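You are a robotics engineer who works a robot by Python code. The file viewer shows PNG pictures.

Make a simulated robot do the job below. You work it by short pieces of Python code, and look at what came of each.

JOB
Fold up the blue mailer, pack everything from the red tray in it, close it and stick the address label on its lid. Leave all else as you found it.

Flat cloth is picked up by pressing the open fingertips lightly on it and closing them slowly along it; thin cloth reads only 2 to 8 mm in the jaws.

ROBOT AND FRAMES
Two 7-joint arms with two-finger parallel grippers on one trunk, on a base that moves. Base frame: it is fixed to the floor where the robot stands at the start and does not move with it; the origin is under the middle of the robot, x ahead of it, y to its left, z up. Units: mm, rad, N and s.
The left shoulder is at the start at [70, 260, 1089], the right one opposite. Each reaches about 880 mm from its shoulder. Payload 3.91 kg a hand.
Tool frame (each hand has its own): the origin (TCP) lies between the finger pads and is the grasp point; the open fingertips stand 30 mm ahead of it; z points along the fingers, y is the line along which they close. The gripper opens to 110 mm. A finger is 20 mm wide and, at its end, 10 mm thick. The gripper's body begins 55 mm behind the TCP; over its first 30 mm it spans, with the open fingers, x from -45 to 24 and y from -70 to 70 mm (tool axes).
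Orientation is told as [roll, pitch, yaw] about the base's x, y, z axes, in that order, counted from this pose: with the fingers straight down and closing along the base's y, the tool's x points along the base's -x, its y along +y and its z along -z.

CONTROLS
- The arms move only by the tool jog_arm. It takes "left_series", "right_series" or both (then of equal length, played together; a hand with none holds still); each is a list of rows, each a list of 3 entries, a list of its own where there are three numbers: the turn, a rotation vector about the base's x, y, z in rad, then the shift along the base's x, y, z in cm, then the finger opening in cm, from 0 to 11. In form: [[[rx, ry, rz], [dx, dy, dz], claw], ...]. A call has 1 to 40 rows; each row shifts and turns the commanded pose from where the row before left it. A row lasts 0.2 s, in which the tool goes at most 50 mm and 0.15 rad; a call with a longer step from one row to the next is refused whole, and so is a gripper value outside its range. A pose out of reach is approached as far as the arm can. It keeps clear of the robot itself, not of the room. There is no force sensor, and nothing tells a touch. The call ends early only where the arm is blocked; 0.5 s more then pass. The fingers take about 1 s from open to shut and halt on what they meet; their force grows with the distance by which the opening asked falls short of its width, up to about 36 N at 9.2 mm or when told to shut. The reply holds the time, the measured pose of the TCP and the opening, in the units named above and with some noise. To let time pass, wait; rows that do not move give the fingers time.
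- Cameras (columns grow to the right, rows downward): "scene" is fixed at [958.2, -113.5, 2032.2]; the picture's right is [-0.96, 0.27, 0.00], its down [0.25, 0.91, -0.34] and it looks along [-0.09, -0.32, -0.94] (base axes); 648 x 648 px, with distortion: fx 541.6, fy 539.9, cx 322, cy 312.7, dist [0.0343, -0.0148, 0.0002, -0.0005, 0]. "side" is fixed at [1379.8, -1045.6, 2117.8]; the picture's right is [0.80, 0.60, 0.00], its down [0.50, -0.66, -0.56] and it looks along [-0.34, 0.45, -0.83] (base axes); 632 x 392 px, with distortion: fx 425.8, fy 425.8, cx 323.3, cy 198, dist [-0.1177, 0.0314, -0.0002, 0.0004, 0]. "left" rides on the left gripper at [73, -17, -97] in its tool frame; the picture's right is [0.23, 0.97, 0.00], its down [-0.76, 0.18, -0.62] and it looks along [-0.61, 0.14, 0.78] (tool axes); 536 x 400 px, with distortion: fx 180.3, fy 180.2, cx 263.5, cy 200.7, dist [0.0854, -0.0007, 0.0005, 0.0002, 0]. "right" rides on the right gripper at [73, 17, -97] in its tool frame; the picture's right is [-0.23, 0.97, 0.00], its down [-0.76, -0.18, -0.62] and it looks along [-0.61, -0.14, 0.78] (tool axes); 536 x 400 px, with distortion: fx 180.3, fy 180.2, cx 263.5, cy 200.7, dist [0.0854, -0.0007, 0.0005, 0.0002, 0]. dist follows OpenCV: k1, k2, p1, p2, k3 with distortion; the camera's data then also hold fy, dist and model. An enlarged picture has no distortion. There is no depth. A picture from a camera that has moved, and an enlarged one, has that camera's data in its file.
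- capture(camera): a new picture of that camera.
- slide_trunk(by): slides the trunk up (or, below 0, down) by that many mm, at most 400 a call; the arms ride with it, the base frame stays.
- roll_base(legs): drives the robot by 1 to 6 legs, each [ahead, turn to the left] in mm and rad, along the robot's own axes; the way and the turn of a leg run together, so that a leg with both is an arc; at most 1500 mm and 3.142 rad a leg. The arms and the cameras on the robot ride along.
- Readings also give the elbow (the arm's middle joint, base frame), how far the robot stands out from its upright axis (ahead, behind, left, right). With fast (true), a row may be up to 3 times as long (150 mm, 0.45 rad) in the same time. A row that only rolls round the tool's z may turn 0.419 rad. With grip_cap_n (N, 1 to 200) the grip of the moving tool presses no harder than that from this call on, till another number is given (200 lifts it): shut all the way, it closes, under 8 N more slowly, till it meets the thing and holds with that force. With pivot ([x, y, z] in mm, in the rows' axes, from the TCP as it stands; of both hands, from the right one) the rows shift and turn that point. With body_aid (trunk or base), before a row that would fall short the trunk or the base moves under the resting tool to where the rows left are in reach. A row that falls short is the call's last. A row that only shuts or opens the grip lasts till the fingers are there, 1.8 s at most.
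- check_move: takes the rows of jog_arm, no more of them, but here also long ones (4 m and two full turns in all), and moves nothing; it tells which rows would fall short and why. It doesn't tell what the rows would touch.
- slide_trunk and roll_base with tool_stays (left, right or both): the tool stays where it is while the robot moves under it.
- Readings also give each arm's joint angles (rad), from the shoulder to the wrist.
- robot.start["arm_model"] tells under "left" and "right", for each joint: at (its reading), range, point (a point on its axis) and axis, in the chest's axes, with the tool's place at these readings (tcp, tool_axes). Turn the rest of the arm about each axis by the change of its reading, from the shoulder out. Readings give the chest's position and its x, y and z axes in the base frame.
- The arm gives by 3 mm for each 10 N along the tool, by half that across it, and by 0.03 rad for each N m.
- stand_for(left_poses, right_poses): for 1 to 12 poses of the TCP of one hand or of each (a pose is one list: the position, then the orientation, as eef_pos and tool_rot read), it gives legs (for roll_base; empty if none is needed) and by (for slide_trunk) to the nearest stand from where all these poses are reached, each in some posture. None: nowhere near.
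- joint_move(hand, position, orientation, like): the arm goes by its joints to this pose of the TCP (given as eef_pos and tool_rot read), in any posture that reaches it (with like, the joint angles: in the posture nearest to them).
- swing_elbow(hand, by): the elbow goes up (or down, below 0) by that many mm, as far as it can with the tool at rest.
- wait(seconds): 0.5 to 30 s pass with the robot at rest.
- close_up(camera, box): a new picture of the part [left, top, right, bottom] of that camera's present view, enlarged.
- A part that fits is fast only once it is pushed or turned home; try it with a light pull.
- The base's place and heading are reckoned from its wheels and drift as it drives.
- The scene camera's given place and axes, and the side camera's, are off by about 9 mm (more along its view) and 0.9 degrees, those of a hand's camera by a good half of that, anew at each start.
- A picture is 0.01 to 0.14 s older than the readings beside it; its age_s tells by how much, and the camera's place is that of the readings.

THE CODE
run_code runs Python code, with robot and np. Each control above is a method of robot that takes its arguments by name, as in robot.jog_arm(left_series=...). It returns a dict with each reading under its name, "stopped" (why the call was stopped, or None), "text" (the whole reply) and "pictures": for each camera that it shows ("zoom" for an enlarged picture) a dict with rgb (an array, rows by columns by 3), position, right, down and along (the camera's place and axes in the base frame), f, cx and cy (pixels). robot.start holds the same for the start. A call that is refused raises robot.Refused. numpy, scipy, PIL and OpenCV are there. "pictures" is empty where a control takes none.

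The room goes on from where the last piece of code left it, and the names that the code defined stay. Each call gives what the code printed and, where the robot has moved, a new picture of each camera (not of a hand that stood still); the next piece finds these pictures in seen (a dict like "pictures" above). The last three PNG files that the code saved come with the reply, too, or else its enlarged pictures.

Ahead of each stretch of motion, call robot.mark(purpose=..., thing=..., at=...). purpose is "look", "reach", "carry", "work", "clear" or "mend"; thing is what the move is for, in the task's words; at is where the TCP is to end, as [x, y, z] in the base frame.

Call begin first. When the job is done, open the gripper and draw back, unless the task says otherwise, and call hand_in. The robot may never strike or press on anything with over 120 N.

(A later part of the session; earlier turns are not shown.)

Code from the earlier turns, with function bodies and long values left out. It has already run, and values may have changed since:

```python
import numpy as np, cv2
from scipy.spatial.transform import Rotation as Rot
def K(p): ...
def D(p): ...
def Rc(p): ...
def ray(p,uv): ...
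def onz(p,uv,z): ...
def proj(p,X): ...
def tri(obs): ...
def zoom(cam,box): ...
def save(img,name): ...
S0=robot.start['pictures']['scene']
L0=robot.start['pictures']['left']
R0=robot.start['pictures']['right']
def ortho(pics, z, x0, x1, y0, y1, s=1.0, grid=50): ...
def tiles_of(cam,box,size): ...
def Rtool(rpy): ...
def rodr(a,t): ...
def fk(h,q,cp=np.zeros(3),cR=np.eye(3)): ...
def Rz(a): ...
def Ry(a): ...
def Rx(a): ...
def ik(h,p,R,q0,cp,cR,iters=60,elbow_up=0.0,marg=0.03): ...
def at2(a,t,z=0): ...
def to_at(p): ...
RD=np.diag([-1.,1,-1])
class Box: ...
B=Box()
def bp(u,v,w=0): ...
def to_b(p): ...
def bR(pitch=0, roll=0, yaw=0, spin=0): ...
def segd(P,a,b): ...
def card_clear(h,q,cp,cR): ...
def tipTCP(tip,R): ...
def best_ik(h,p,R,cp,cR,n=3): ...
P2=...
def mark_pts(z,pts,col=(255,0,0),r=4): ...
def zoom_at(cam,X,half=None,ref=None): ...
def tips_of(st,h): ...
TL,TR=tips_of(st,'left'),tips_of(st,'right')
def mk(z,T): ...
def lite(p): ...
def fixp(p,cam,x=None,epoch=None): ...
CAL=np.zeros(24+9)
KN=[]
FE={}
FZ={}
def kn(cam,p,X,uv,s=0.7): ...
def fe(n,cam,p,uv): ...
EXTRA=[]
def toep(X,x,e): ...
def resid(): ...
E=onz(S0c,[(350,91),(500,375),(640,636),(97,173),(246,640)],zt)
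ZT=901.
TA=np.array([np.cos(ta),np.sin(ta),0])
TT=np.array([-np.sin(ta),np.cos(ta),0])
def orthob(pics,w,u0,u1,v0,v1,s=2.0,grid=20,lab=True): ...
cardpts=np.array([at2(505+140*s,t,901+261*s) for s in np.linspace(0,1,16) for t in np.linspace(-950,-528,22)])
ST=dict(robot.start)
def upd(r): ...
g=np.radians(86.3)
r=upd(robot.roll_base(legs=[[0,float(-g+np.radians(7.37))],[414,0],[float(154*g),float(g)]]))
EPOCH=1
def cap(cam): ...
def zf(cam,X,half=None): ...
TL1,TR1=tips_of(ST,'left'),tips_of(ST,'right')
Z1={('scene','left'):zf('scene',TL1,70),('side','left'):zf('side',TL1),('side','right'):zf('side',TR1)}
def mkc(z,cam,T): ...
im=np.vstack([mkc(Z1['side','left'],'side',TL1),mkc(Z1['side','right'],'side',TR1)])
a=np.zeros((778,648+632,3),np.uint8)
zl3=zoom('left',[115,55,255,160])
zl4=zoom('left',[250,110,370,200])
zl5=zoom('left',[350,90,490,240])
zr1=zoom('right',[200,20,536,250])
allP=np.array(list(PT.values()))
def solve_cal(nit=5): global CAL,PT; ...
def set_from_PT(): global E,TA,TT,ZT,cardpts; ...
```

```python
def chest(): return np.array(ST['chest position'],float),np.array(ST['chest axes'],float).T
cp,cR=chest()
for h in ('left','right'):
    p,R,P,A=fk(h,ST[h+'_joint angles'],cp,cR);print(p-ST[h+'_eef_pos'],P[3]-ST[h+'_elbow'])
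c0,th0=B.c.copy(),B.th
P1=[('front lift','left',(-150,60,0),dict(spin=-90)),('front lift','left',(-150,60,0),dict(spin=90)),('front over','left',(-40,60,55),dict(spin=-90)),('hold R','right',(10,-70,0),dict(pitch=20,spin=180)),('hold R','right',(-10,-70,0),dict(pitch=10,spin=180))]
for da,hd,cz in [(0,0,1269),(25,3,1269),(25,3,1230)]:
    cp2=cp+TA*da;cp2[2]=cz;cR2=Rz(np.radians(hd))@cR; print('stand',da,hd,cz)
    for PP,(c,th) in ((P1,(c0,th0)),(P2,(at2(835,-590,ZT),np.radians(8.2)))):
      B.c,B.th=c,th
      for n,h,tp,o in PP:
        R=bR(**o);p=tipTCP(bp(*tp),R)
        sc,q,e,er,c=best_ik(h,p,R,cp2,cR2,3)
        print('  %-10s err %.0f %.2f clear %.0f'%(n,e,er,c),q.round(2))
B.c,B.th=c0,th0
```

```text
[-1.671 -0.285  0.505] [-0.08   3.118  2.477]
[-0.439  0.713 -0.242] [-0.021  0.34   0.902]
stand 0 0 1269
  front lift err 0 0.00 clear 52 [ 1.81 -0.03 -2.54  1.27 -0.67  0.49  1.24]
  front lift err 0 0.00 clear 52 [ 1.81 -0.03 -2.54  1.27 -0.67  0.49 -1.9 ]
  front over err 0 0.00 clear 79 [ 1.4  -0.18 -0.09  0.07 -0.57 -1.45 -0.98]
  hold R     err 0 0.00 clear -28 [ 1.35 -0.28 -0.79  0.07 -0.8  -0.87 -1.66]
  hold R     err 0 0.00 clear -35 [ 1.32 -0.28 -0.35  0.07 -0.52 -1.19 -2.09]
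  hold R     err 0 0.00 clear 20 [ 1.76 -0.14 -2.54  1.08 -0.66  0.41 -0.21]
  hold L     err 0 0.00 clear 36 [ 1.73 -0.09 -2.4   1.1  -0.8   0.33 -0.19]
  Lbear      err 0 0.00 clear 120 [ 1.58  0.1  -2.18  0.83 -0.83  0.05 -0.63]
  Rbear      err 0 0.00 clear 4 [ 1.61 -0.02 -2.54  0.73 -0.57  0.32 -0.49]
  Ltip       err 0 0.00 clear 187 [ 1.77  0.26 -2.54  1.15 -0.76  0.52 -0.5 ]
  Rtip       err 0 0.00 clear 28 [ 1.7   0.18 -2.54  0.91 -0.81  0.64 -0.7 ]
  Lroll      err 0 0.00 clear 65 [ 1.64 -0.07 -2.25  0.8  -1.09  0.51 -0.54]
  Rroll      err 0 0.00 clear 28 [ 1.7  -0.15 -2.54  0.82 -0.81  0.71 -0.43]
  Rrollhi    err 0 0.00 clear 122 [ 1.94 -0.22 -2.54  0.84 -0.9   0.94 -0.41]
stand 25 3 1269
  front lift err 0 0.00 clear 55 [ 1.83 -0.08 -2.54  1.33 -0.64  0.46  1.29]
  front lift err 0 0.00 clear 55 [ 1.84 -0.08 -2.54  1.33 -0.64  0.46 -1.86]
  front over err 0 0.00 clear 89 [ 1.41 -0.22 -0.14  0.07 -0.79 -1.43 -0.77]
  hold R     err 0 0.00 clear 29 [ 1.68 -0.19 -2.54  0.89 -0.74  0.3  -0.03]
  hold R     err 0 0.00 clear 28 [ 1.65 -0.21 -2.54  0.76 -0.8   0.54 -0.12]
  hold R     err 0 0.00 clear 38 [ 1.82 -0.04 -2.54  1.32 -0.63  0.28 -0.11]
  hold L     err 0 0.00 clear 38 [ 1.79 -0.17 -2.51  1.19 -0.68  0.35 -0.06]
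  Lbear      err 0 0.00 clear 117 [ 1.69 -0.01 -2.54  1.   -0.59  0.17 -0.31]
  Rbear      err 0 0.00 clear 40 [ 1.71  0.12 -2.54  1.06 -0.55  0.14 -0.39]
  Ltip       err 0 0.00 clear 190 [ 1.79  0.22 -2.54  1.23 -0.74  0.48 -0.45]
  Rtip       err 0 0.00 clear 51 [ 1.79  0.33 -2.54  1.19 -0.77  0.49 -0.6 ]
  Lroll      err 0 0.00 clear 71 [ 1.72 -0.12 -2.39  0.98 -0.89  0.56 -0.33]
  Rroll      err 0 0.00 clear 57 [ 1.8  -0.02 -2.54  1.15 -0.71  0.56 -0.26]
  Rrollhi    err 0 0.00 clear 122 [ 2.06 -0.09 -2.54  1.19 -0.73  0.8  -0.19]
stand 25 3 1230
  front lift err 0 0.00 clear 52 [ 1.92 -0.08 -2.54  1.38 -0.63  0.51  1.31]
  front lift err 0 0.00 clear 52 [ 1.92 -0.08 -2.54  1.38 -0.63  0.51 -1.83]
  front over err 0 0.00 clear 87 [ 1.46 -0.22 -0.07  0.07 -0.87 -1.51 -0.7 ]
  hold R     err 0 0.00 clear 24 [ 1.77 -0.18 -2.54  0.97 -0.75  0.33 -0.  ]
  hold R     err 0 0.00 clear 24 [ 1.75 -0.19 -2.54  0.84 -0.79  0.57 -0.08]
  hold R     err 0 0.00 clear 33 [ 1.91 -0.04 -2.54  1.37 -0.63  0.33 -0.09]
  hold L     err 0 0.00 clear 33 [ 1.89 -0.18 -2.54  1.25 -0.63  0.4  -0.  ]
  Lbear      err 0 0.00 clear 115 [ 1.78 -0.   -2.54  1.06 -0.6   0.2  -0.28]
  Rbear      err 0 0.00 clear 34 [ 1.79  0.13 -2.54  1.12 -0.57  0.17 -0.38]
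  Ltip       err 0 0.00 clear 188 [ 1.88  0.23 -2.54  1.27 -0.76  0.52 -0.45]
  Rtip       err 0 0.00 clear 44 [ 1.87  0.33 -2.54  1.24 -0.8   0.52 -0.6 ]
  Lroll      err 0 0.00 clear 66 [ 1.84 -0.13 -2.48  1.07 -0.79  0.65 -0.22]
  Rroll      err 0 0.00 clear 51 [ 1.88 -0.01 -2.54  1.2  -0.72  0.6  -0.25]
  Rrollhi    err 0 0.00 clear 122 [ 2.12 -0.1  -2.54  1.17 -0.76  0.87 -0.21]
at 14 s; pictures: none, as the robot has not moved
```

```python
from scipy.spatial.transform import Slerp
def card_clear(h,q,cp,cR):
    p,R,P,A=fk(h,q,cp,cR)
    caps=[(P[1],P[3],58),(P[3],P[4],48),(P[4],P[5],50),(P[5],p-R[:,2]*120,48),
          (p+R@[-10,-45,-85],p+R@[-10,45,-85],42),(p+R@[73,0,-100],p+R@[40,0,-100],25),(p+R@[0,55,-55],p+R@[0,55,25],14),(p+R@[0,-55,-55],p+R@[0,-55,25],14)]
    return min(segd(cardpts,a,b).min()-r for a,b,r in caps)
def rpy_of(R): return Rot.from_matrix(R@RD).as_euler('xyz')
CMD={}
def sync(h):
    CMD[h]=dict(p=np.array(ST[h+'_eef_pos'],float),R=Rtool(ST[h+'_tool_rot']),o=float(min(110,ST[h+'_opening'])))
def path(h,wps,start=None):
    # wps: list of (p,R,opening,speed mm/row[,min rows]); None keeps the last
    c=dict(start or CMD[h]);out=[]
    for w in wps:
        p=c['p'] if w[0] is None else np.array(w[0],float);R=c['R'] if w[1] is None else w[1];o=c['o'] if w[2] is None else w[2]
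        v=w[3] if len(w)>3 else 35
        rv=Rot.from_matrix(R@c['R'].T).as_rotvec()
        n=max(1,int(np.ceil(np.linalg.norm(p-c['p'])/v-1e-6)),int(np.ceil(np.linalg.norm(rv)/0.14)),w[4] if len(w)>4 else 1)
        for i in range(1,n+1):
            s=i/n;out.append(dict(p=c['p']+(p-c['p'])*s,R=Rot.from_rotvec(rv*s).as_matrix()@c['R'],o=o))
        c=out[-1]
    return out
def rows_of(h,seq,start=None):
    c=start or CMD[h];rows=[]
    for s in seq:
        rows.append([[float(x) for x in Rot.from_matrix(s['R']@c['R'].T).as_rotvec()],[float(x) for x in (s['p']-c['p'])/10],float(np.clip(s['o']/10,0,11))]);c=s
    return rows
def sim(h,seq,q=None,up=0.0):
    cp,cR=chest();q=np.array(ST[h+'_joint angles'] if q is None else q,float);worst=0;cl=999
    for s in seq:
        q,e,er=ik(h,s['p'],s['R'],q,cp,cR,iters=25,elbow_up=up);worst=max(worst,e+100*er);cl=min(cl,card_clear(h,q,cp,cR))
    return round(worst,1),round(cl),q.round(2)
def chk(**kw):
    out={}
    for h,seq in kw.items():
        sub=seq if len(seq)<=40 else [seq[i] for i in np.linspace(0,len(seq)-1,40).round().astype(int)]
        print(h,len(seq),'rows; sim',sim(h,seq),'|',robot.check_move(**{h+'_series':rows_of(h,sub)})['text'])
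def status():
    cp,cR=chest()
    for h in ('left','right'):
        p=np.array(ST[h+'_eef_pos']);R=Rtool(ST[h+'_tool_rot'])
        d=(p-CMD[h]['p']).round(1) if h in CMD else None
        dr=Rot.from_matrix(R@CMD[h]['R'].T).as_rotvec().round(3) if h in CMD else None
        print(h,'tip(box)',to_b(p+R[:,2]*30).round(1),'meas-cmd',d,dr,'open',ST[h+'_opening'],'q',np.array(ST[h+'_joint angles']).round(2),'card',round(card_clear(h,ST[h+'_joint angles'],cp,cR)))
    print('t',ST['time'],'chest',ST['chest position'])
def run(left=None,right=None,**kw):
    seqs={h:list(s) for h,s in (('left',left),('right',right)) if s}
    n=max(len(s) for s in seqs.values())
    for s in seqs.values(): s+= [s[-1]]*(n-len(s))
    for i in range(0,n,40):
        r=upd(robot.jog_arm(**{h+'_series':rows_of(h,s[i:i+40]) for h,s in seqs.items()},**kw))
        for h,s in seqs.items(): CMD[h]=dict(s[i:i+40][-1])
        if r['stopped'] or 'short' in r['text']:
            print('!!',r['text']);break
    return r
def mark(purpose,thing,p): robot.mark(purpose=purpose,thing=thing,at=[float(round(x)) for x in p])
cp2=cp+cR[:,0]*25;cR2=Rz(0.07)@cR
for w,u,v in [(330,-40,-110),(280,-30,-90)]:
    R=bR(pitch=15,spin=180);p=tipTCP(bp(u,v,w),R)
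    q,e,er=ik('right',p,R,[1.9,0.1,-2.3,1.1,-0.8,0.4,0],cp2,cR2,elbow_up=0.3,marg=0.1);q0=np.array(ST['right_joint angles'])
    print(q,e,er)
    for s in np.linspace(0,1,11):
        qq=q0+(q-q0)*s;pp,RR,P,A=fk('right',qq,cp2,cR2);print('  ',to_at(pp).round(0),RR[:,2].round(2),round(card_clear('right',qq,cp2,cR2)))
```

```text
[ 2.353 -0.062 -2.466  1.187 -0.932  0.794 -0.089] 2.5421149729252077e-13 7.775824420088348e-17
   [ 573. -966. 1300.] [-0.  0. -1.] 127
   [  562. -1036.  1282.] [ 0.11  0.29 -0.95] 135
   [  567. -1070.  1230.] [ 0.18  0.54 -0.82] 122
   [  599. -1057.  1167.] [ 0.17  0.74 -0.65] 79
   [ 649. -998. 1117.] [ 0.08  0.86 -0.51] 9
   [ 700. -908. 1093.] [-0.07  0.9  -0.44] -18
   [ 738. -811. 1091.] [-0.23  0.85 -0.47] 7
   [ 761. -728. 1101.] [-0.33  0.72 -0.61] 36
   [ 784. -677. 1121.] [-0.29  0.51 -0.81] 64
   [ 817. -660. 1167.] [-0.08  0.25 -0.96] 112
   [ 853. -664. 1259.] [ 0.26 -0.02 -0.97] 189
[ 2.256 -0.093 -2.466  1.161 -0.894  0.723 -0.044] 3.595093471822542e-13 3.9245224663921055e-16
   [ 573. -966. 1300.] [-0.  0. -1.] 127
   [  564. -1037.  1279.] [ 0.11  0.29 -0.95] 131
   [  571. -1072.  1223.] [ 0.18  0.54 -0.82] 116
   [  602. -1059.  1155.] [ 0.17  0.73 -0.66] 73
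   [ 652. -999. 1099.] [ 0.09  0.85 -0.52] -3
   [ 703. -906. 1069.] [-0.06  0.89 -0.45] -15
   [ 740. -805. 1060.] [-0.22  0.85 -0.48] 21
   [ 763. -720. 1064.] [-0.32  0.72 -0.62] 45
   [ 787. -666. 1080.] [-0.29  0.51 -0.81] 65
   [ 823. -646. 1120.] [-0.08  0.25 -0.96] 100
   [ 867. -647. 1209.] [ 0.26 -0.02 -0.97] 168
at 14 s; pictures: none, as the robot has not moved
```

```python
mark('reach','blue mailer front wall',bp(-150,70,60))
r=upd(robot.roll_base(legs=[[24,0.07]]));print(r['text'])
sync('left');sync('right')
print(to_at(ST['chest position']))
RLf=bR(spin=-90,pitch=-3)
seq=path('left',[(tipTCP(bp(-150,60,300),RLf),bR(spin=-35),110,40),(tipTCP(bp(-160,75,45),RLf),RLf,50,40)])
chk(left=seq)
```

```text
time: 15.6
left_eef_pos: [854.7, -392.4, 1280.7]
left_tool_rot: [0.0, -0.002, 0.157]
left_opening: 109.6
left_joint angles: [2.37, -0.225, -2.477, 1.023, -1.014, 1.204, 2.793]
left_elbow: [587.3, -316.0, 1513.5]
right_eef_pos: [704.3, -873.7, 1300.1]
right_tool_rot: [0.002, -0.001, 0.156]
right_opening: 110.0
right_joint angles: [-0.065, 2.496, 0.328, 2.053, -1.166, 0.876, 2.44]
right_elbow: [467.7, -977.4, 1576.5]
trunk travel left (down, up): [-779.0, 161.0]
robot x, y, heading: [271.8, -518.1, 0.153]
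stands out: [643.0, 284.0, 327.0, 562.0]
chest position: [272.3, -523.7, 1269.5]
chest axes: [[0.9877, 0.1565, 0.0008], [-0.1565, 0.9877, 0.0008], [-0.0006, -0.0009, 1.0]]
[ 194.905 -557.154 1269.5  ]
left 14 rows; sim (np.float64(0.0), 59, array([ 1.92, -0.08, -2.54,  1.34, -0.66,  0.59,  1.26])) | every row is in reach
at 16 s; pictures: scene, right, left, side
```

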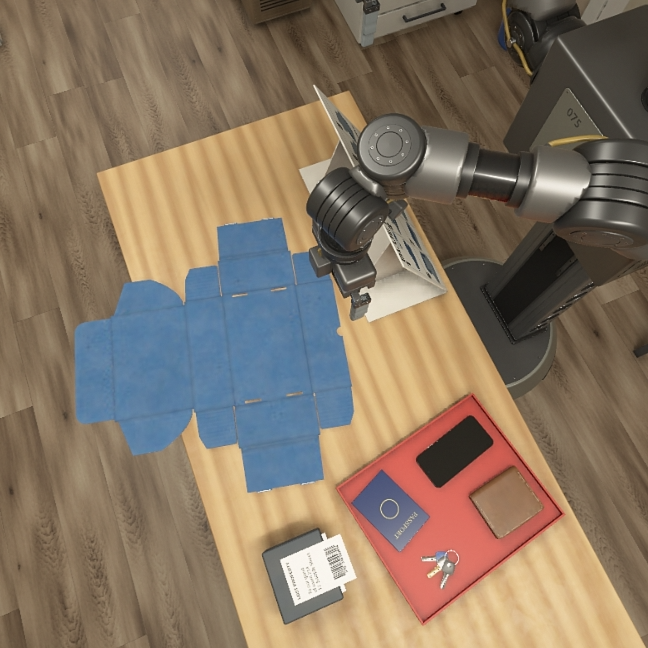

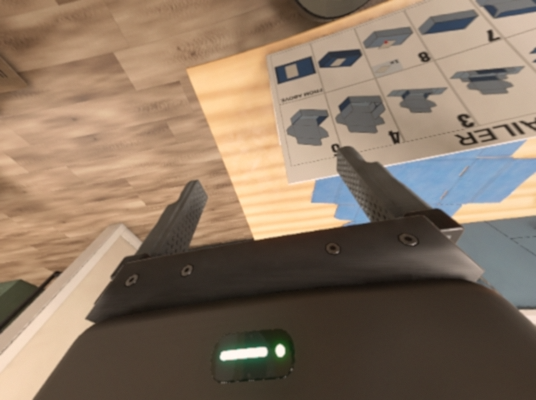

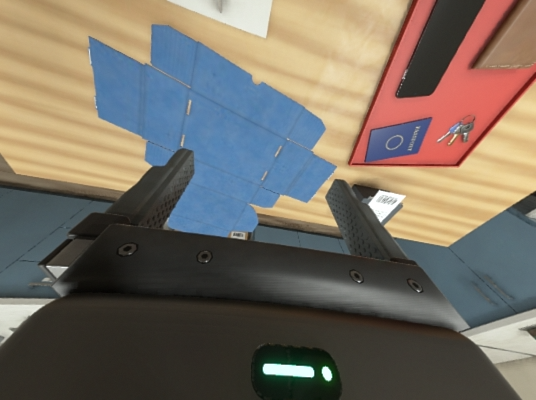

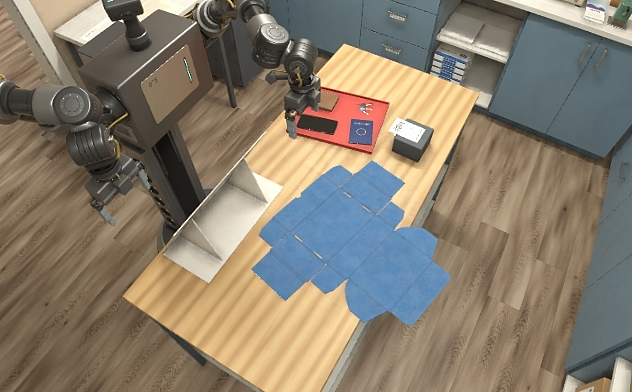

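```python
RLf=bR(spin=-90,pitch=3)
seq=path('left',[(tipTCP(bp(-150,60,300),RLf),bR(spin=-35),90,40),(tipTCP(bp(-145,70,40),RLf),RLf,60,40)])
mark('reach','blue mailer front wall',seq[-1]['p'])
r=run(left=seq);status()
cp,cR=chest()
R=bR(pitch=15,spin=180);p=tipTCP(bp(-40,-130,375),R)
q,e,er=ik('right',p,R,[1.9,0.1,-2.3,1.1,-0.8,0.4,0],cp,cR,elbow_up=0.3,marg=0.1);print(q,e,er,p)
qR=q;pR=p;RR_=R
```

```text
left tip(box) [-143.    70.4   40.6] meas-cmd [2.2 0.3 0.6] [-0.001  0.004 -0.002] open 60.1 q [ 1.82  0.03 -2.24  1.32 -0.95  0.35  1.1 ] card 85
right tip(box) [-253.6 -466.5  369.7] meas-cmd [ 0.3 -0.8 -0.3] [0. 0. 0.] open 110.0 q [-0.06  2.5   0.33  2.05 -1.17  0.88  2.44] card 126
t 19.0 chest [275.7, -523.5, 1266.3]
[ 2.407 -0.048 -2.466  1.116 -1.039  0.88  -0.223] 4.687428401686771e-13 4.504041896874415e-16 [ 937.008 -555.713 1304.061]
at 19 s; pictures: scene, left, side
```

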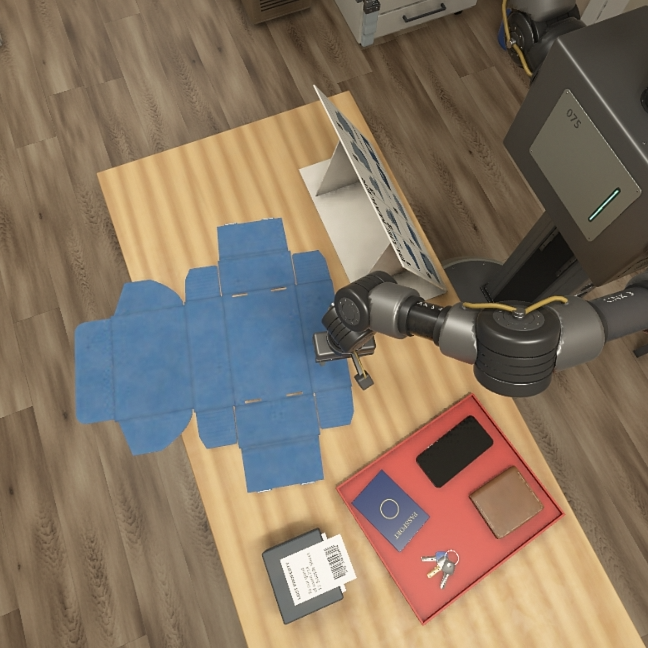

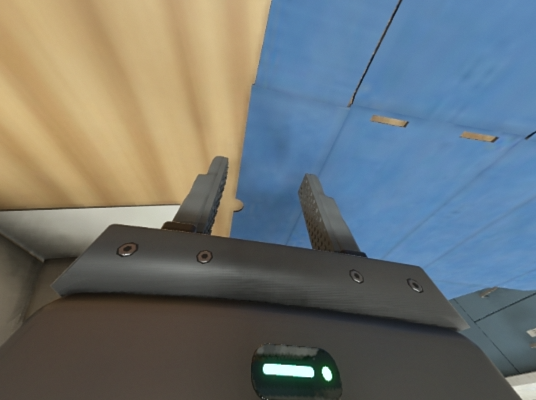

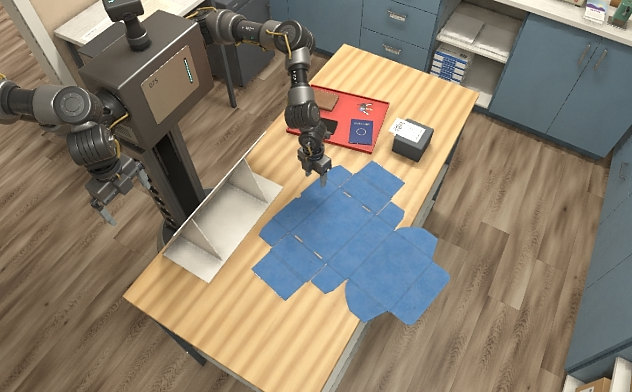

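```python
mark('reach','blue mailer floor',bp(0,-70,30))
try:
    r=upd(robot.joint_move(hand='right',position=[float(x) for x in pR],orientation=[float(x) for x in rpy_of(RR_)],like=[float(x) for x in qR]));print(r['text'])
    CMD['right']=dict(p=pR.copy(),R=RR_.copy(),o=110.)
    status()
except robot.Refused as e: print('refused',e)
```

```text
time: 24.9
left_eef_pos: [857.1, -347.9, 970.9]
left_tool_rot: [0.049, -0.002, -1.651]
left_opening: 60.1
left_joint angles: [1.805, 0.033, -2.215, 1.312, -0.977, 0.337, 1.086]
left_elbow: [671.1, -206.8, 1339.5]
right_eef_pos: [937.0, -556.4, 1304.5]
right_tool_rot: [-0.001, 0.26, 3.058]
right_opening: 110.0
right_joint angles: [2.393, -0.042, -2.443, 1.1, -1.073, 0.867, -0.25]
right_elbow: [649.7, -690.2, 1527.8]
trunk travel left (down, up): [-779.0, 161.0]
robot x, y, heading: [271.7, -518.1, 0.153]
stands out: [713.0, 284.0, 332.0, 326.0]
chest position: [273.8, -522.5, 1268.5]
chest axes: [[0.9877, 0.1564, -0.0003], [-0.1564, 0.9877, -0.0001], [0.0003, 0.0002, 1.0]]
left tip(box) [-142.8   70.6   40.9] meas-cmd [2.4 0.5 0.9] [-0.002  0.004  0.001] open 60.1 q [ 1.8   0.03 -2.22  1.31 -0.98  0.34  1.09] card 85
right tip(box) [ -40.  -130.7  375.4] meas-cmd [-0.  -0.7  0.4] [ 0.001  0.002 -0.002] open 110.0 q [ 2.39 -0.04 -2.44  1.1  -1.07  0.87 -0.25] card 205
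t 24.9 chest [273.8, -522.5, 1268.5]
at 25 s; pictures: scene, right, side
```

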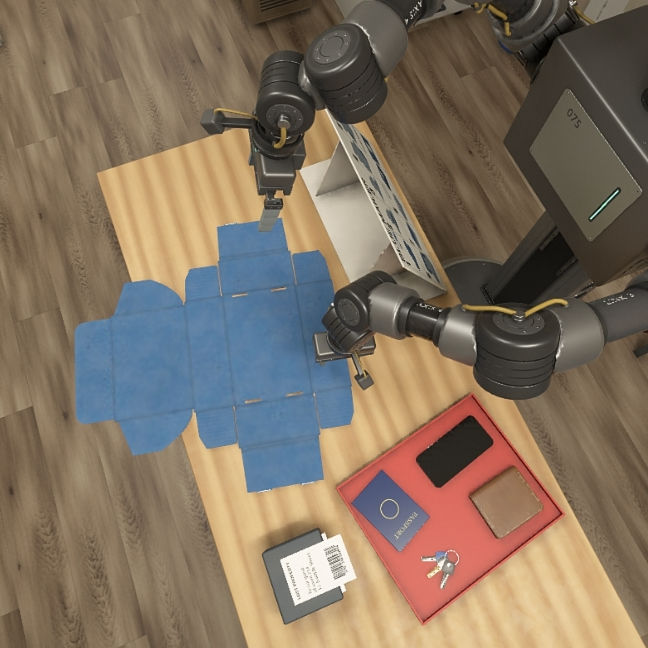

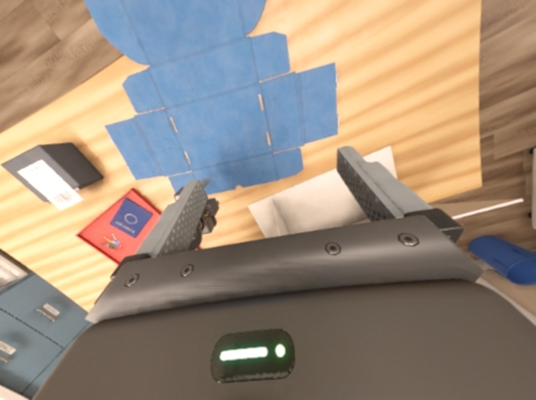

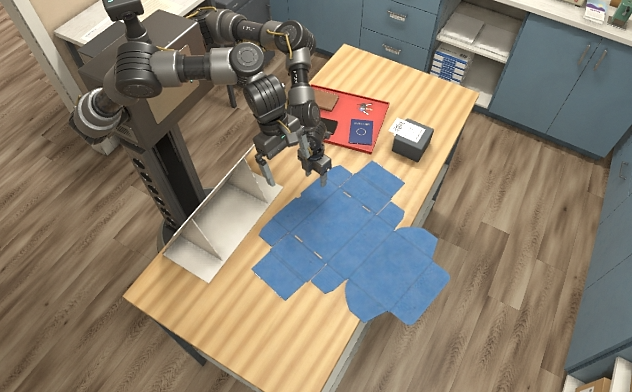

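```python
CAL[27:30]=CAL[24:27];EPOCH=2
allP=np.array(list(PT.values()))
zl6=zoom('left',[330,70,510,204]);zl7=zoom('left',[190,60,370,250]);zr2=zoom('right',[95,70,225,190]);zr3=zoom('right',[230,50,360,170])
save(np.vstack([np.hstack([mkc(zl6,'left',allP),mkc(zl7,'left',np.r_[allP,tips_of(ST,'left'),[bp(-164.5,123,1.5),bp(-164.5,11,1.5),bp(-164.5,-11,1.5)]])]),np.hstack([mkc(zr2,'right',allP),mkc(zr3,'right',allP)])]),'a.png')
TL2,TR2=tips_of(ST,'left'),tips_of(ST,'right')
Z2={('scene','right'):zf('scene',TR2,70),('side','left'):zf('side',TL2),('side','right'):zf('side',TR2)}
im=np.vstack([mkc(Z2['side','left'],'side',TL2),mkc(Z2['side','right'],'side',TR2)])
a=np.zeros((778,648+632,3),np.uint8);a[:648,:648]=mkc(Z2['scene','right'],'scene',TR2);a[:,648:]=im
save(a,'b.png')
for h,z in (('left',zl6),('right',zr2)):
    R=Rtool(ST[h+'_tool_rot']);print(h,(z['position']-ST[h+'_eef_pos'])@R,(Rc(z)@R).round(4))
```

```text
left [ 72.561 -18.835 -95.783] [[ 0.228  0.974  0.001]
 [-0.761  0.179 -0.623]
 [-0.607  0.142  0.782]]
right [ 72.955  17.056 -96.919] [[-0.227  0.974  0.002]
 [-0.762 -0.176 -0.623]
 [-0.607 -0.142  0.782]]
at 25 s; pictures: a.png, b.png
```

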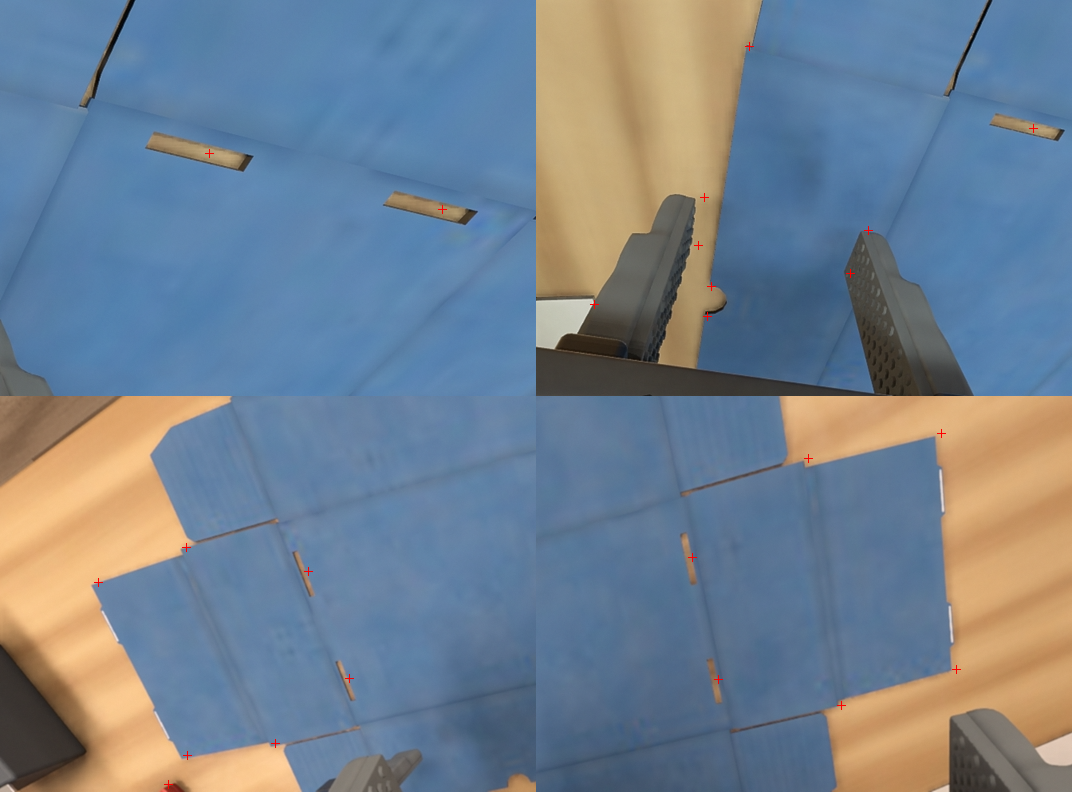

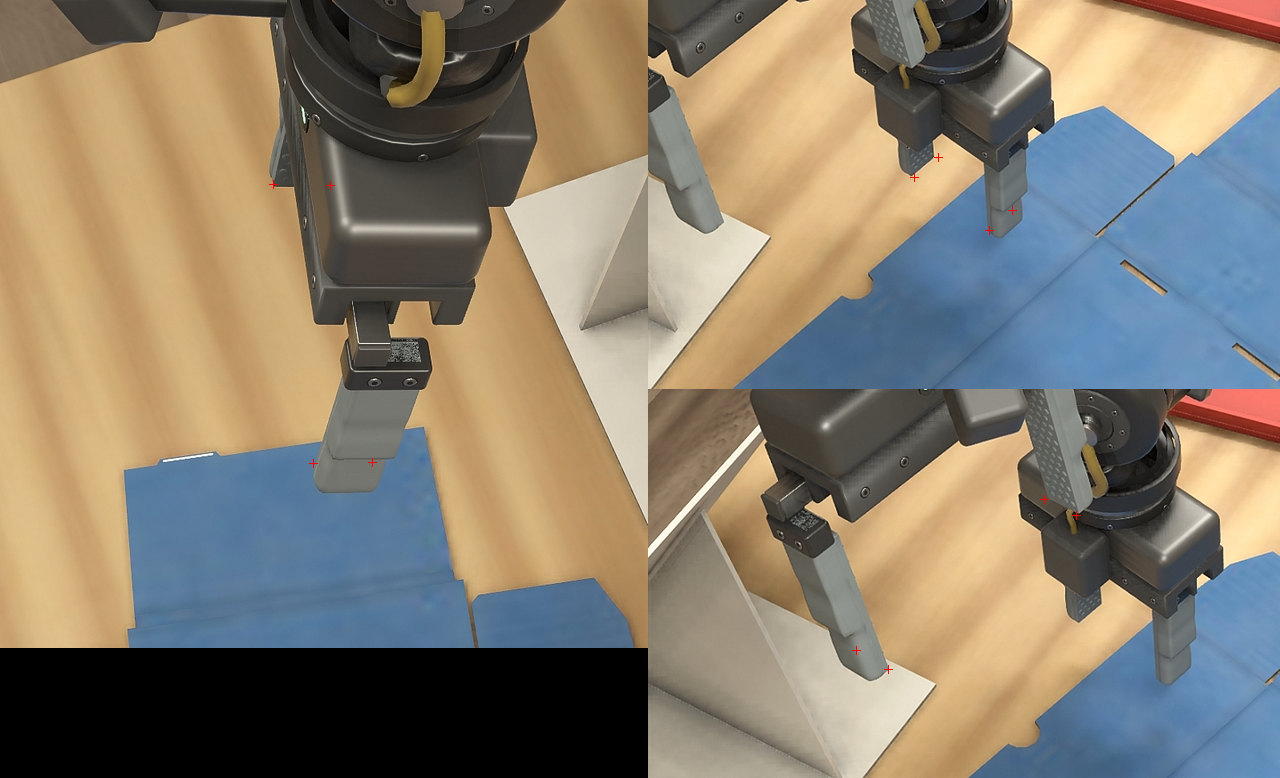

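```python
def camnom(h):
    a=np.radians(13.15)*(1 if h=='left' else -1);t=np.radians(38.52)
    rt=np.array([np.sin(a),np.cos(a),0]);rad=np.array([np.cos(a),-np.sin(a),0])
    al=-rad*np.sin(t)+np.array([0,0,np.cos(t)]);dn=np.cross(al,rt)
    return 75*rad+np.array([0,0,-97.]),np.array([rt,dn,al])
print(camnom('left'),camnom('right'))
def pose_cam(h,p=None):
    p=p or cap(h);o,M=camnom(h);U,_,Vt=np.linalg.svd(Rc(p).T@M);R=U@Vt
    return np.array(p['position'])-R@o,R
def tips_cam(h,p,o):
    P,R=pose_cam(h,p);return np.array([P+R@np.array([sx*10,sy*o/2,30]) for sy in(-1,1) for sx in(-1,1)])
# redo the known points with noise-free poses
sets=[(TL,tips_cam('left',L0,110)),(TR,tips_cam('right',R0,110)),(TL1,tips_cam('left',zl3,110)),(TR1,tips_cam('right',zr1,110))]
for i,k in enumerate(KN):
    for old,new in sets:
        for j in range(4):
            if np.allclose(k[3],old[j]): KN[i]=k[:3]+(new[j],)+k[4:]
TL2,TR2=tips_cam('left',zl6,60.1),tips_cam('right',zr2,110)
for n,uv in [('sLf',(200,152)),('sLb',(430.5,208))]: fe(n,'left',zl6,uv)
for n,uv in [('bLb',(92,190)),('bLf',(180,363)),('bLb2',(181,153)),('sLb',(303,178)),('sLf',(345,284))]: fe(n,'right',zr2,uv)
for n,uv in [('bRb',(399,40)),('bRf',(415,274)),('bRb2',(268,65)),('sRb',(152,163)),('sRf',(178,285))]: fe(n,'right',zr3,uv)
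print(proj(fixp(zl7,'left'),TL2))
kn('left',zl7,TL2[1],(159,198),0.5);kn('left',zl7,TL2[3],(326,230),0.5);kn('left',zl7,TL2[2],(308,272),0.5)
print(proj(fixp(Z2['side','left'],'side'),TL2),proj(fixp(Z2['side','right'],'side'),TR2),proj(fixp(Z2['scene','right'],'scene'),TR2))
```

```text
(array([ 73.033, -17.063, -97.   ]), array([[ 0.228,  0.974,  0.   ],
       [-0.762,  0.178, -0.623],
       [-0.606,  0.142,  0.782]])) (array([ 73.033,  17.063, -97.   ]), array([[-0.228,  0.974,  0.   ],
       [-0.762, -0.178, -0.623],
       [-0.606, -0.142,  0.782]]))
[[158.415 244.794]
 [163.679 196.882]
 [309.04  271.723]
 [326.809 228.77 ]]
[[263.697 177.497]
 [287.242 157.663]
 [338.422 231.126]
 [361.95  210.642]] [[396.804 110.033]
 [428.678 126.264]
 [209.293 261.419]
 [240.44  280.064]] [[372.812 463.228]
 [313.723 463.979]
 [330.503 185.933]
 [273.564 184.709]]
at 25 s; pictures: none, as the robot has not moved
```

```python
kn('side',Z2['side','left'],TL2[0],(263,177),1);kn('side',Z2['side','left'],TL2[1],(286,158),1)
kn('side',Z2['side','right'],TR2[3],(241,279),1);kn('side',Z2['side','right'],TR2[1],(429,125),1)
kn('scene',Z2['scene','right'],TR2[3],(273,184),0.7)
solve_cal();set_from_PT()
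z=fixp(zl6,'left')
for th in (1.5,2,3):
    top=onz(z,[(253,156),(244,171),(477,210),(466,224)],ZT+1.5);print(th,proj(z,top-[0,0,th]).round(1).tolist())
print(to_b(onz(fixp(zl7,'left'),[(215,47),(176,286),(413,95)],ZT+1.5)))
def status():
    cp,cR=chest()
    for h in ('left','right'):
        p,R=pose_cam(h)
        d=(p-CMD[h]['p']).round(1);dr=Rot.from_matrix(R@CMD[h]['R'].T).as_rotvec().round(3)
        print(h,'tip(box)',to_b(p+R[:,2]*30).round(1),'meas-cmd',d,dr,'open',ST[h+'_opening'],'q',np.array(ST[h+'_joint angles']).round(2),'card',round(card_clear(h,ST[h+'_joint angles'],cp,cR)))
    print('t',ST['time'],'chest',ST['chest position'])
status()
save(zoom('left',[365,105,415,142]),'a.png')
cp,cR=chest()
for u,v,pi in [(5,-70,8),(5,-70,12),(0,-80,8),(-10,-80,5),(20,-70,15)]:
    R=bR(pitch=pi,spin=180);p=tipTCP(bp(u,v,1.5),R)
    for mg in (0.05,0.3):
        q,e,er=ik('right',p,R,ST['right_joint angles'],cp,cR,elbow_up=0.3,marg=mg);print(u,v,pi,mg,q.round(2),round(e,1),round(card_clear('right',q,cp,cR)))
```

```text
rms 0.8444405503257133 max 5.521544985938931
[[  3.512   5.527   8.487   4.995  -8.723  12.576]
 [  5.907   5.527   0.244   0.78    1.152   2.146]
 [ -0.847  -0.621  -0.157  -0.115   7.26  -14.35 ]
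 [ -2.492   0.313  -0.992  -0.257  -0.863  -7.063]] [20.647 20.944 16.193 20.942 20.081 15.33   0.     0.    -0.   ]
ZT 898.9092582549051 table ang 8.216696097658561 edges [ 489.921  490.259  489.921 1147.173 1149.398] box [ 994.734 -429.484  898.909] -4.631607581714467 [ 923.142 -567.24   898.909]
cTR [ 657. -947. 1163.]
cTL [ 661. -526. 1163.]
cBR [ 697. -946.  902.]
cBL [ 701. -528.  902.]
t0 [ 567. -301.  915.]
t1 [ 901. -236.  914.]
t2 [847.  37. 915.]
t3 [514. -28. 914.]
lab0 [1041. -164.  974.]
lab2 [928. -86. 972.]
1.5 [[249.8, 154.4], [240.9, 169.3], [472.6, 208.2], [461.8, 222.1]]
2 [[248.8, 153.9], [239.9, 168.8], [471.2, 207.6], [460.4, 221.5]]
3 [[246.7, 152.9], [237.9, 167.7], [468.3, 206.4], [457.6, 220.3]]
[[-162.672  123.046    1.5  ]
 [-163.072   10.489    1.5  ]
 [ -82.849  123.348    1.5  ]]
left tip(box) [-144.    69.6   40.8] meas-cmd [ 0.6  0.1 -0.4] [-0.003  0.004  0.002] open 60.1 q [ 1.8   0.03 -2.22  1.31 -0.98  0.34  1.09] card 85
right tip(box) [ -39.7 -131.   376.5] meas-cmd [-0.1 -0.6  0.4] [ 0.003  0.002 -0.001] open 110.0 q [ 2.39 -0.04 -2.44  1.1  -1.07  0.87 -0.25] card 205
t 24.9 chest [273.8, -522.5, 1268.5]
5 -70 8 0.05 [ 1.53 -0.26 -2.52  0.38 -0.97  0.69 -0.38] 0.2 7
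5 -70 8 0.3 [ 1.61 -0.1  -2.27  0.72 -0.99  0.39 -0.35] 14.4 39
5 -70 12 0.05 [ 1.64 -0.18 -2.52  0.73 -0.82  0.51 -0.16] 0.0 37
5 -70 12 0.3 [ 1.61 -0.1  -2.27  0.76 -0.97  0.31 -0.31] 8.3 39
0 -80 8 0.05 [ 1.62 -0.18 -2.52  0.67 -0.85  0.6  -0.22] 0.0 35
0 -80 8 0.3 [ 1.6  -0.1  -2.27  0.71 -1.01  0.4  -0.37] 8.2 38
-10 -80 5 0.05 [ 1.61 -0.19 -2.52  0.64 -0.88  0.66 -0.24] 0.0 33
-10 -80 5 0.3 [ 1.61 -0.1  -2.27  0.71 -1.03  0.45 -0.37] 9.4 39
20 -70 15 0.05 [ 1.62 -0.19 -2.52  0.68 -0.82  0.47 -0.18] 0.0 32
20 -70 15 0.3 [ 1.6  -0.1  -2.27  0.74 -0.95  0.27 -0.32] 9.1 36
at 25 s; pictures: a.png
```

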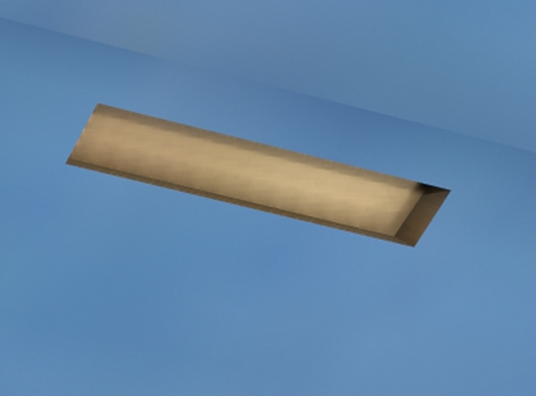

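```python
def feat(X,R,f): return np.array(X,float)-R@np.array(f,float)
ZB=900.4
R=bR(pitch=22,spin=180);EDGE=(-10,0,30)
X=bp(-5,-62,0);X[2]=ZB
seq=path('right',[(feat(X+[0,0,45],R,EDGE),R,100,42)])
chk(right=seq)
mark('reach','blue mailer floor',feat(X,R,EDGE))
r=run(right=seq);status()
print(sim('right',path('right',[(feat(X,R,EDGE),R,100,10)])))
```

```text
right 9 rows; sim (np.float64(0.0), 74, array([ 1.79, -0.14, -2.45,  1.04, -0.82,  0.23, -0.01])) | every row is in reach
left tip(box) [-144.4   69.4   41.1] meas-cmd [ 0.2 -0.1 -0.1] [-0.002  0.004  0.002] open 60.1 q [ 1.8   0.03 -2.22  1.31 -0.98  0.34  1.09] card 84
right tip(box) [  3.6 -60.4  51.3] meas-cmd [-0.5  1.7  1.1] [ 0.002  0.002 -0.003] open 100.1 q [ 1.71 -0.09 -2.22  0.95 -1.    0.11 -0.18] card 70
t 27.3 chest [273.4, -524.7, 1269.2]
(np.float64(0.0), 38, array([ 1.63, -0.11, -2.26,  0.9 , -0.95,  0.08, -0.19]))
at 27 s; pictures: scene, right, side
```

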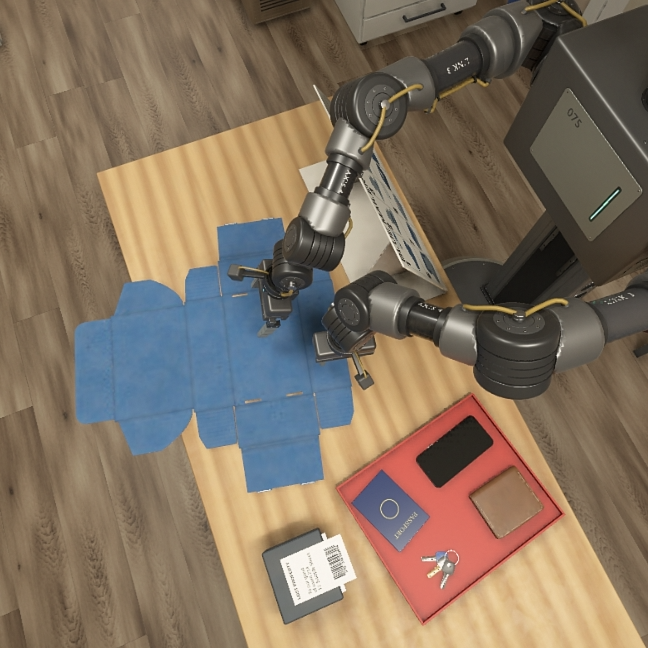

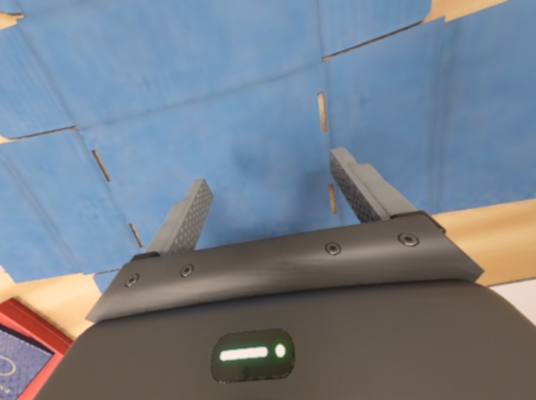

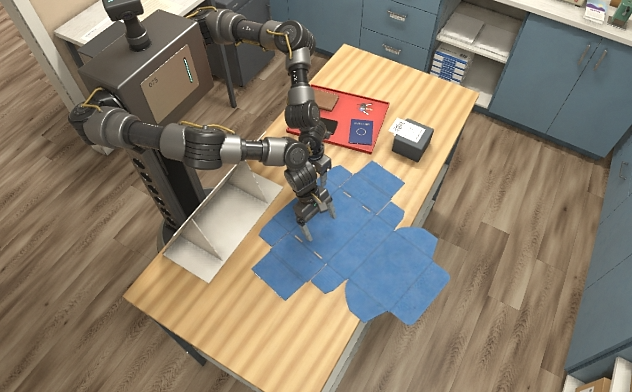

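```python
def fpos(h,f):
    p,R=pose_cam(h);return p+R@np.array(f,float)
X=bp(2,-58,0);X[2]=ZB-1.5
seq=path('right',[(feat(X+[0,0,10],R,EDGE),R,100,25),(feat(X,R,EDGE),R,100,4)])
r=run(right=seq);status()
print('edge z',fpos('right',(-10,55,30)),fpos('right',(-10,-55,30)),'cmd',X[2])
```

```text
left tip(box) [-143.4   69.2   43.6] meas-cmd [ 1.1 -0.4  2.4] [-0.     0.     0.001] open 60.1 q [ 1.8   0.03 -2.22  1.31 -0.97  0.33  1.09] card 85
right tip(box) [ 11.6 -59.9   7.9] meas-cmd [ 0.1 -1.9  4.2] [-0.001 -0.002 -0.003] open 100.1 q [ 1.6  -0.12 -2.21  0.81 -0.98  0.08 -0.26] card 34
t 28.5 chest [272.9, -522.2, 1270.6]
edge z [ 987.575 -544.177  903.097] [ 996.808 -434.565  903.015] cmd 898.9
at 29 s; pictures: scene, right, side
```

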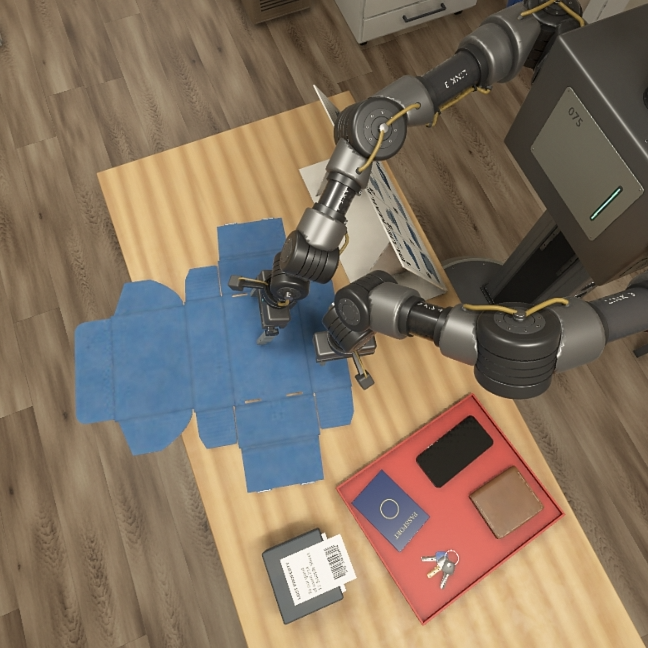

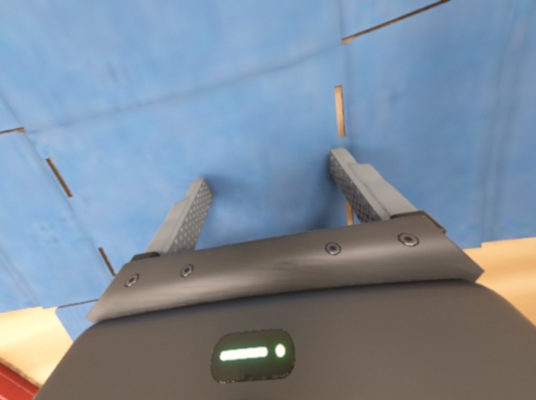

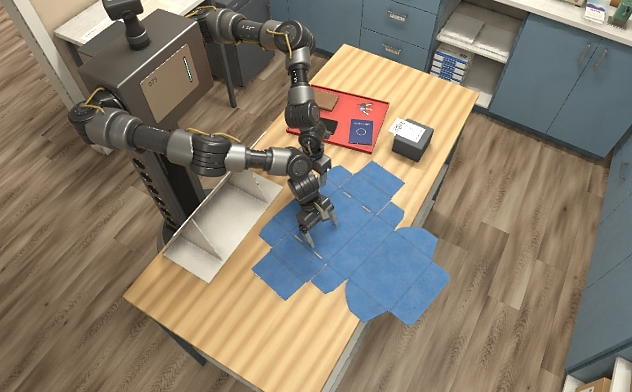

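```python
ZT=900.2;ZB=902.7;B.c[2]=ZT
c0,th0=B.c.copy(),B.th
c1,th1=at2(883,-585,ZT),np.radians(8.2)
seq=[];N=10
for i in range(1,N+1):
    s=i/N;s=s*s*(3-2*s);sr=min(1,s*1.15)
    B.c=c0+(c1-c0)*s;B.th=th0+(th1-th0)*sr
    R=bR(pitch=22-18*(i/N),spin=180);X=bp(2,-58,0);X[2]=899.2
    seq.append(dict(p=feat(X,R,EDGE),R=R,o=100.))
chk(right=seq)
```

```text
right 10 rows; sim (np.float64(0.0), 21, array([ 1.56, -0.2 , -2.45,  0.49, -0.99,  0.68, -0.61])) | every row is in reach
at 29 s; pictures: scene, side
```

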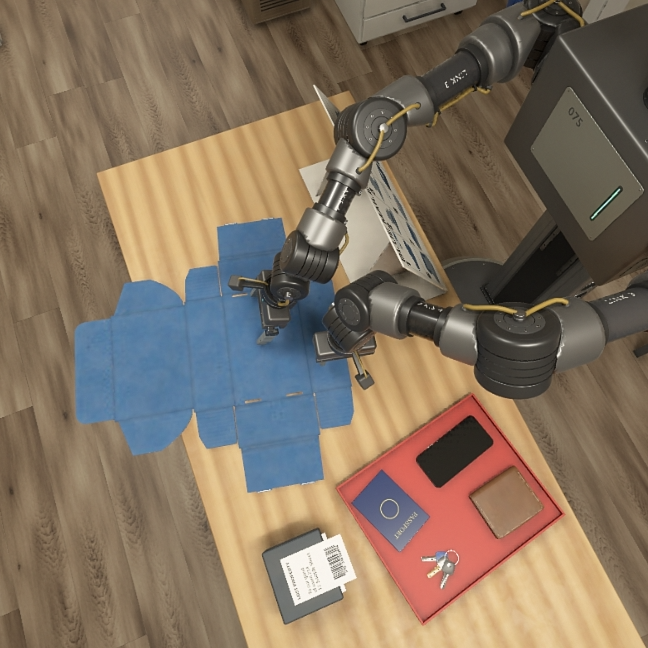

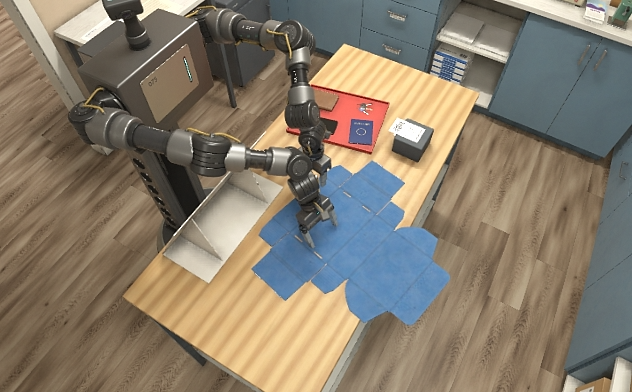

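```python
seq=[];N=10
for i in range(1,N+1):
    s=i/N;s=s*s*(3-2*s);sr=min(1,s*1.15)
    B.c=c0+(c1-c0)*s;B.th=th0+(th1-th0)*sr
    R=bR(pitch=22-14*(i/N)**1.5,spin=180);X=bp(2,-58,0);X[2]=899.2
    seq.append(dict(p=feat(X,R,EDGE),R=R,o=100.))
print(sim('right',seq))
mark('carry','blue mailer',seq[-1]['p'])
r=run(right=seq);status()
print('edge z',fpos('right',(-10,55,30)),fpos('right',(-10,-55,30)))
```

```text
(np.float64(0.0), 33, array([ 1.6 , -0.11, -2.29,  0.72, -0.98,  0.43, -0.56]))
left tip(box) [-84.6 118.8  41.7] meas-cmd [0.6 1.3 1.9] [-0.003  0.003 -0.   ] open 60.1 q [ 1.8   0.03 -2.22  1.31 -0.97  0.33  1.09] card 85
right tip(box) [ 11.6 -58.5   4.2] meas-cmd [-0.4 -0.6  3.8] [ 0.003 -0.006 -0.002] open 100.1 q [ 1.61 -0.11 -2.28  0.72 -0.99  0.43 -0.56] card 42
t 30.9 chest [274.0, -522.8, 1271.0]
edge z [ 975.325 -564.855  902.813] [ 959.801 -455.956  903.052]
at 31 s; pictures: scene, right, side
```

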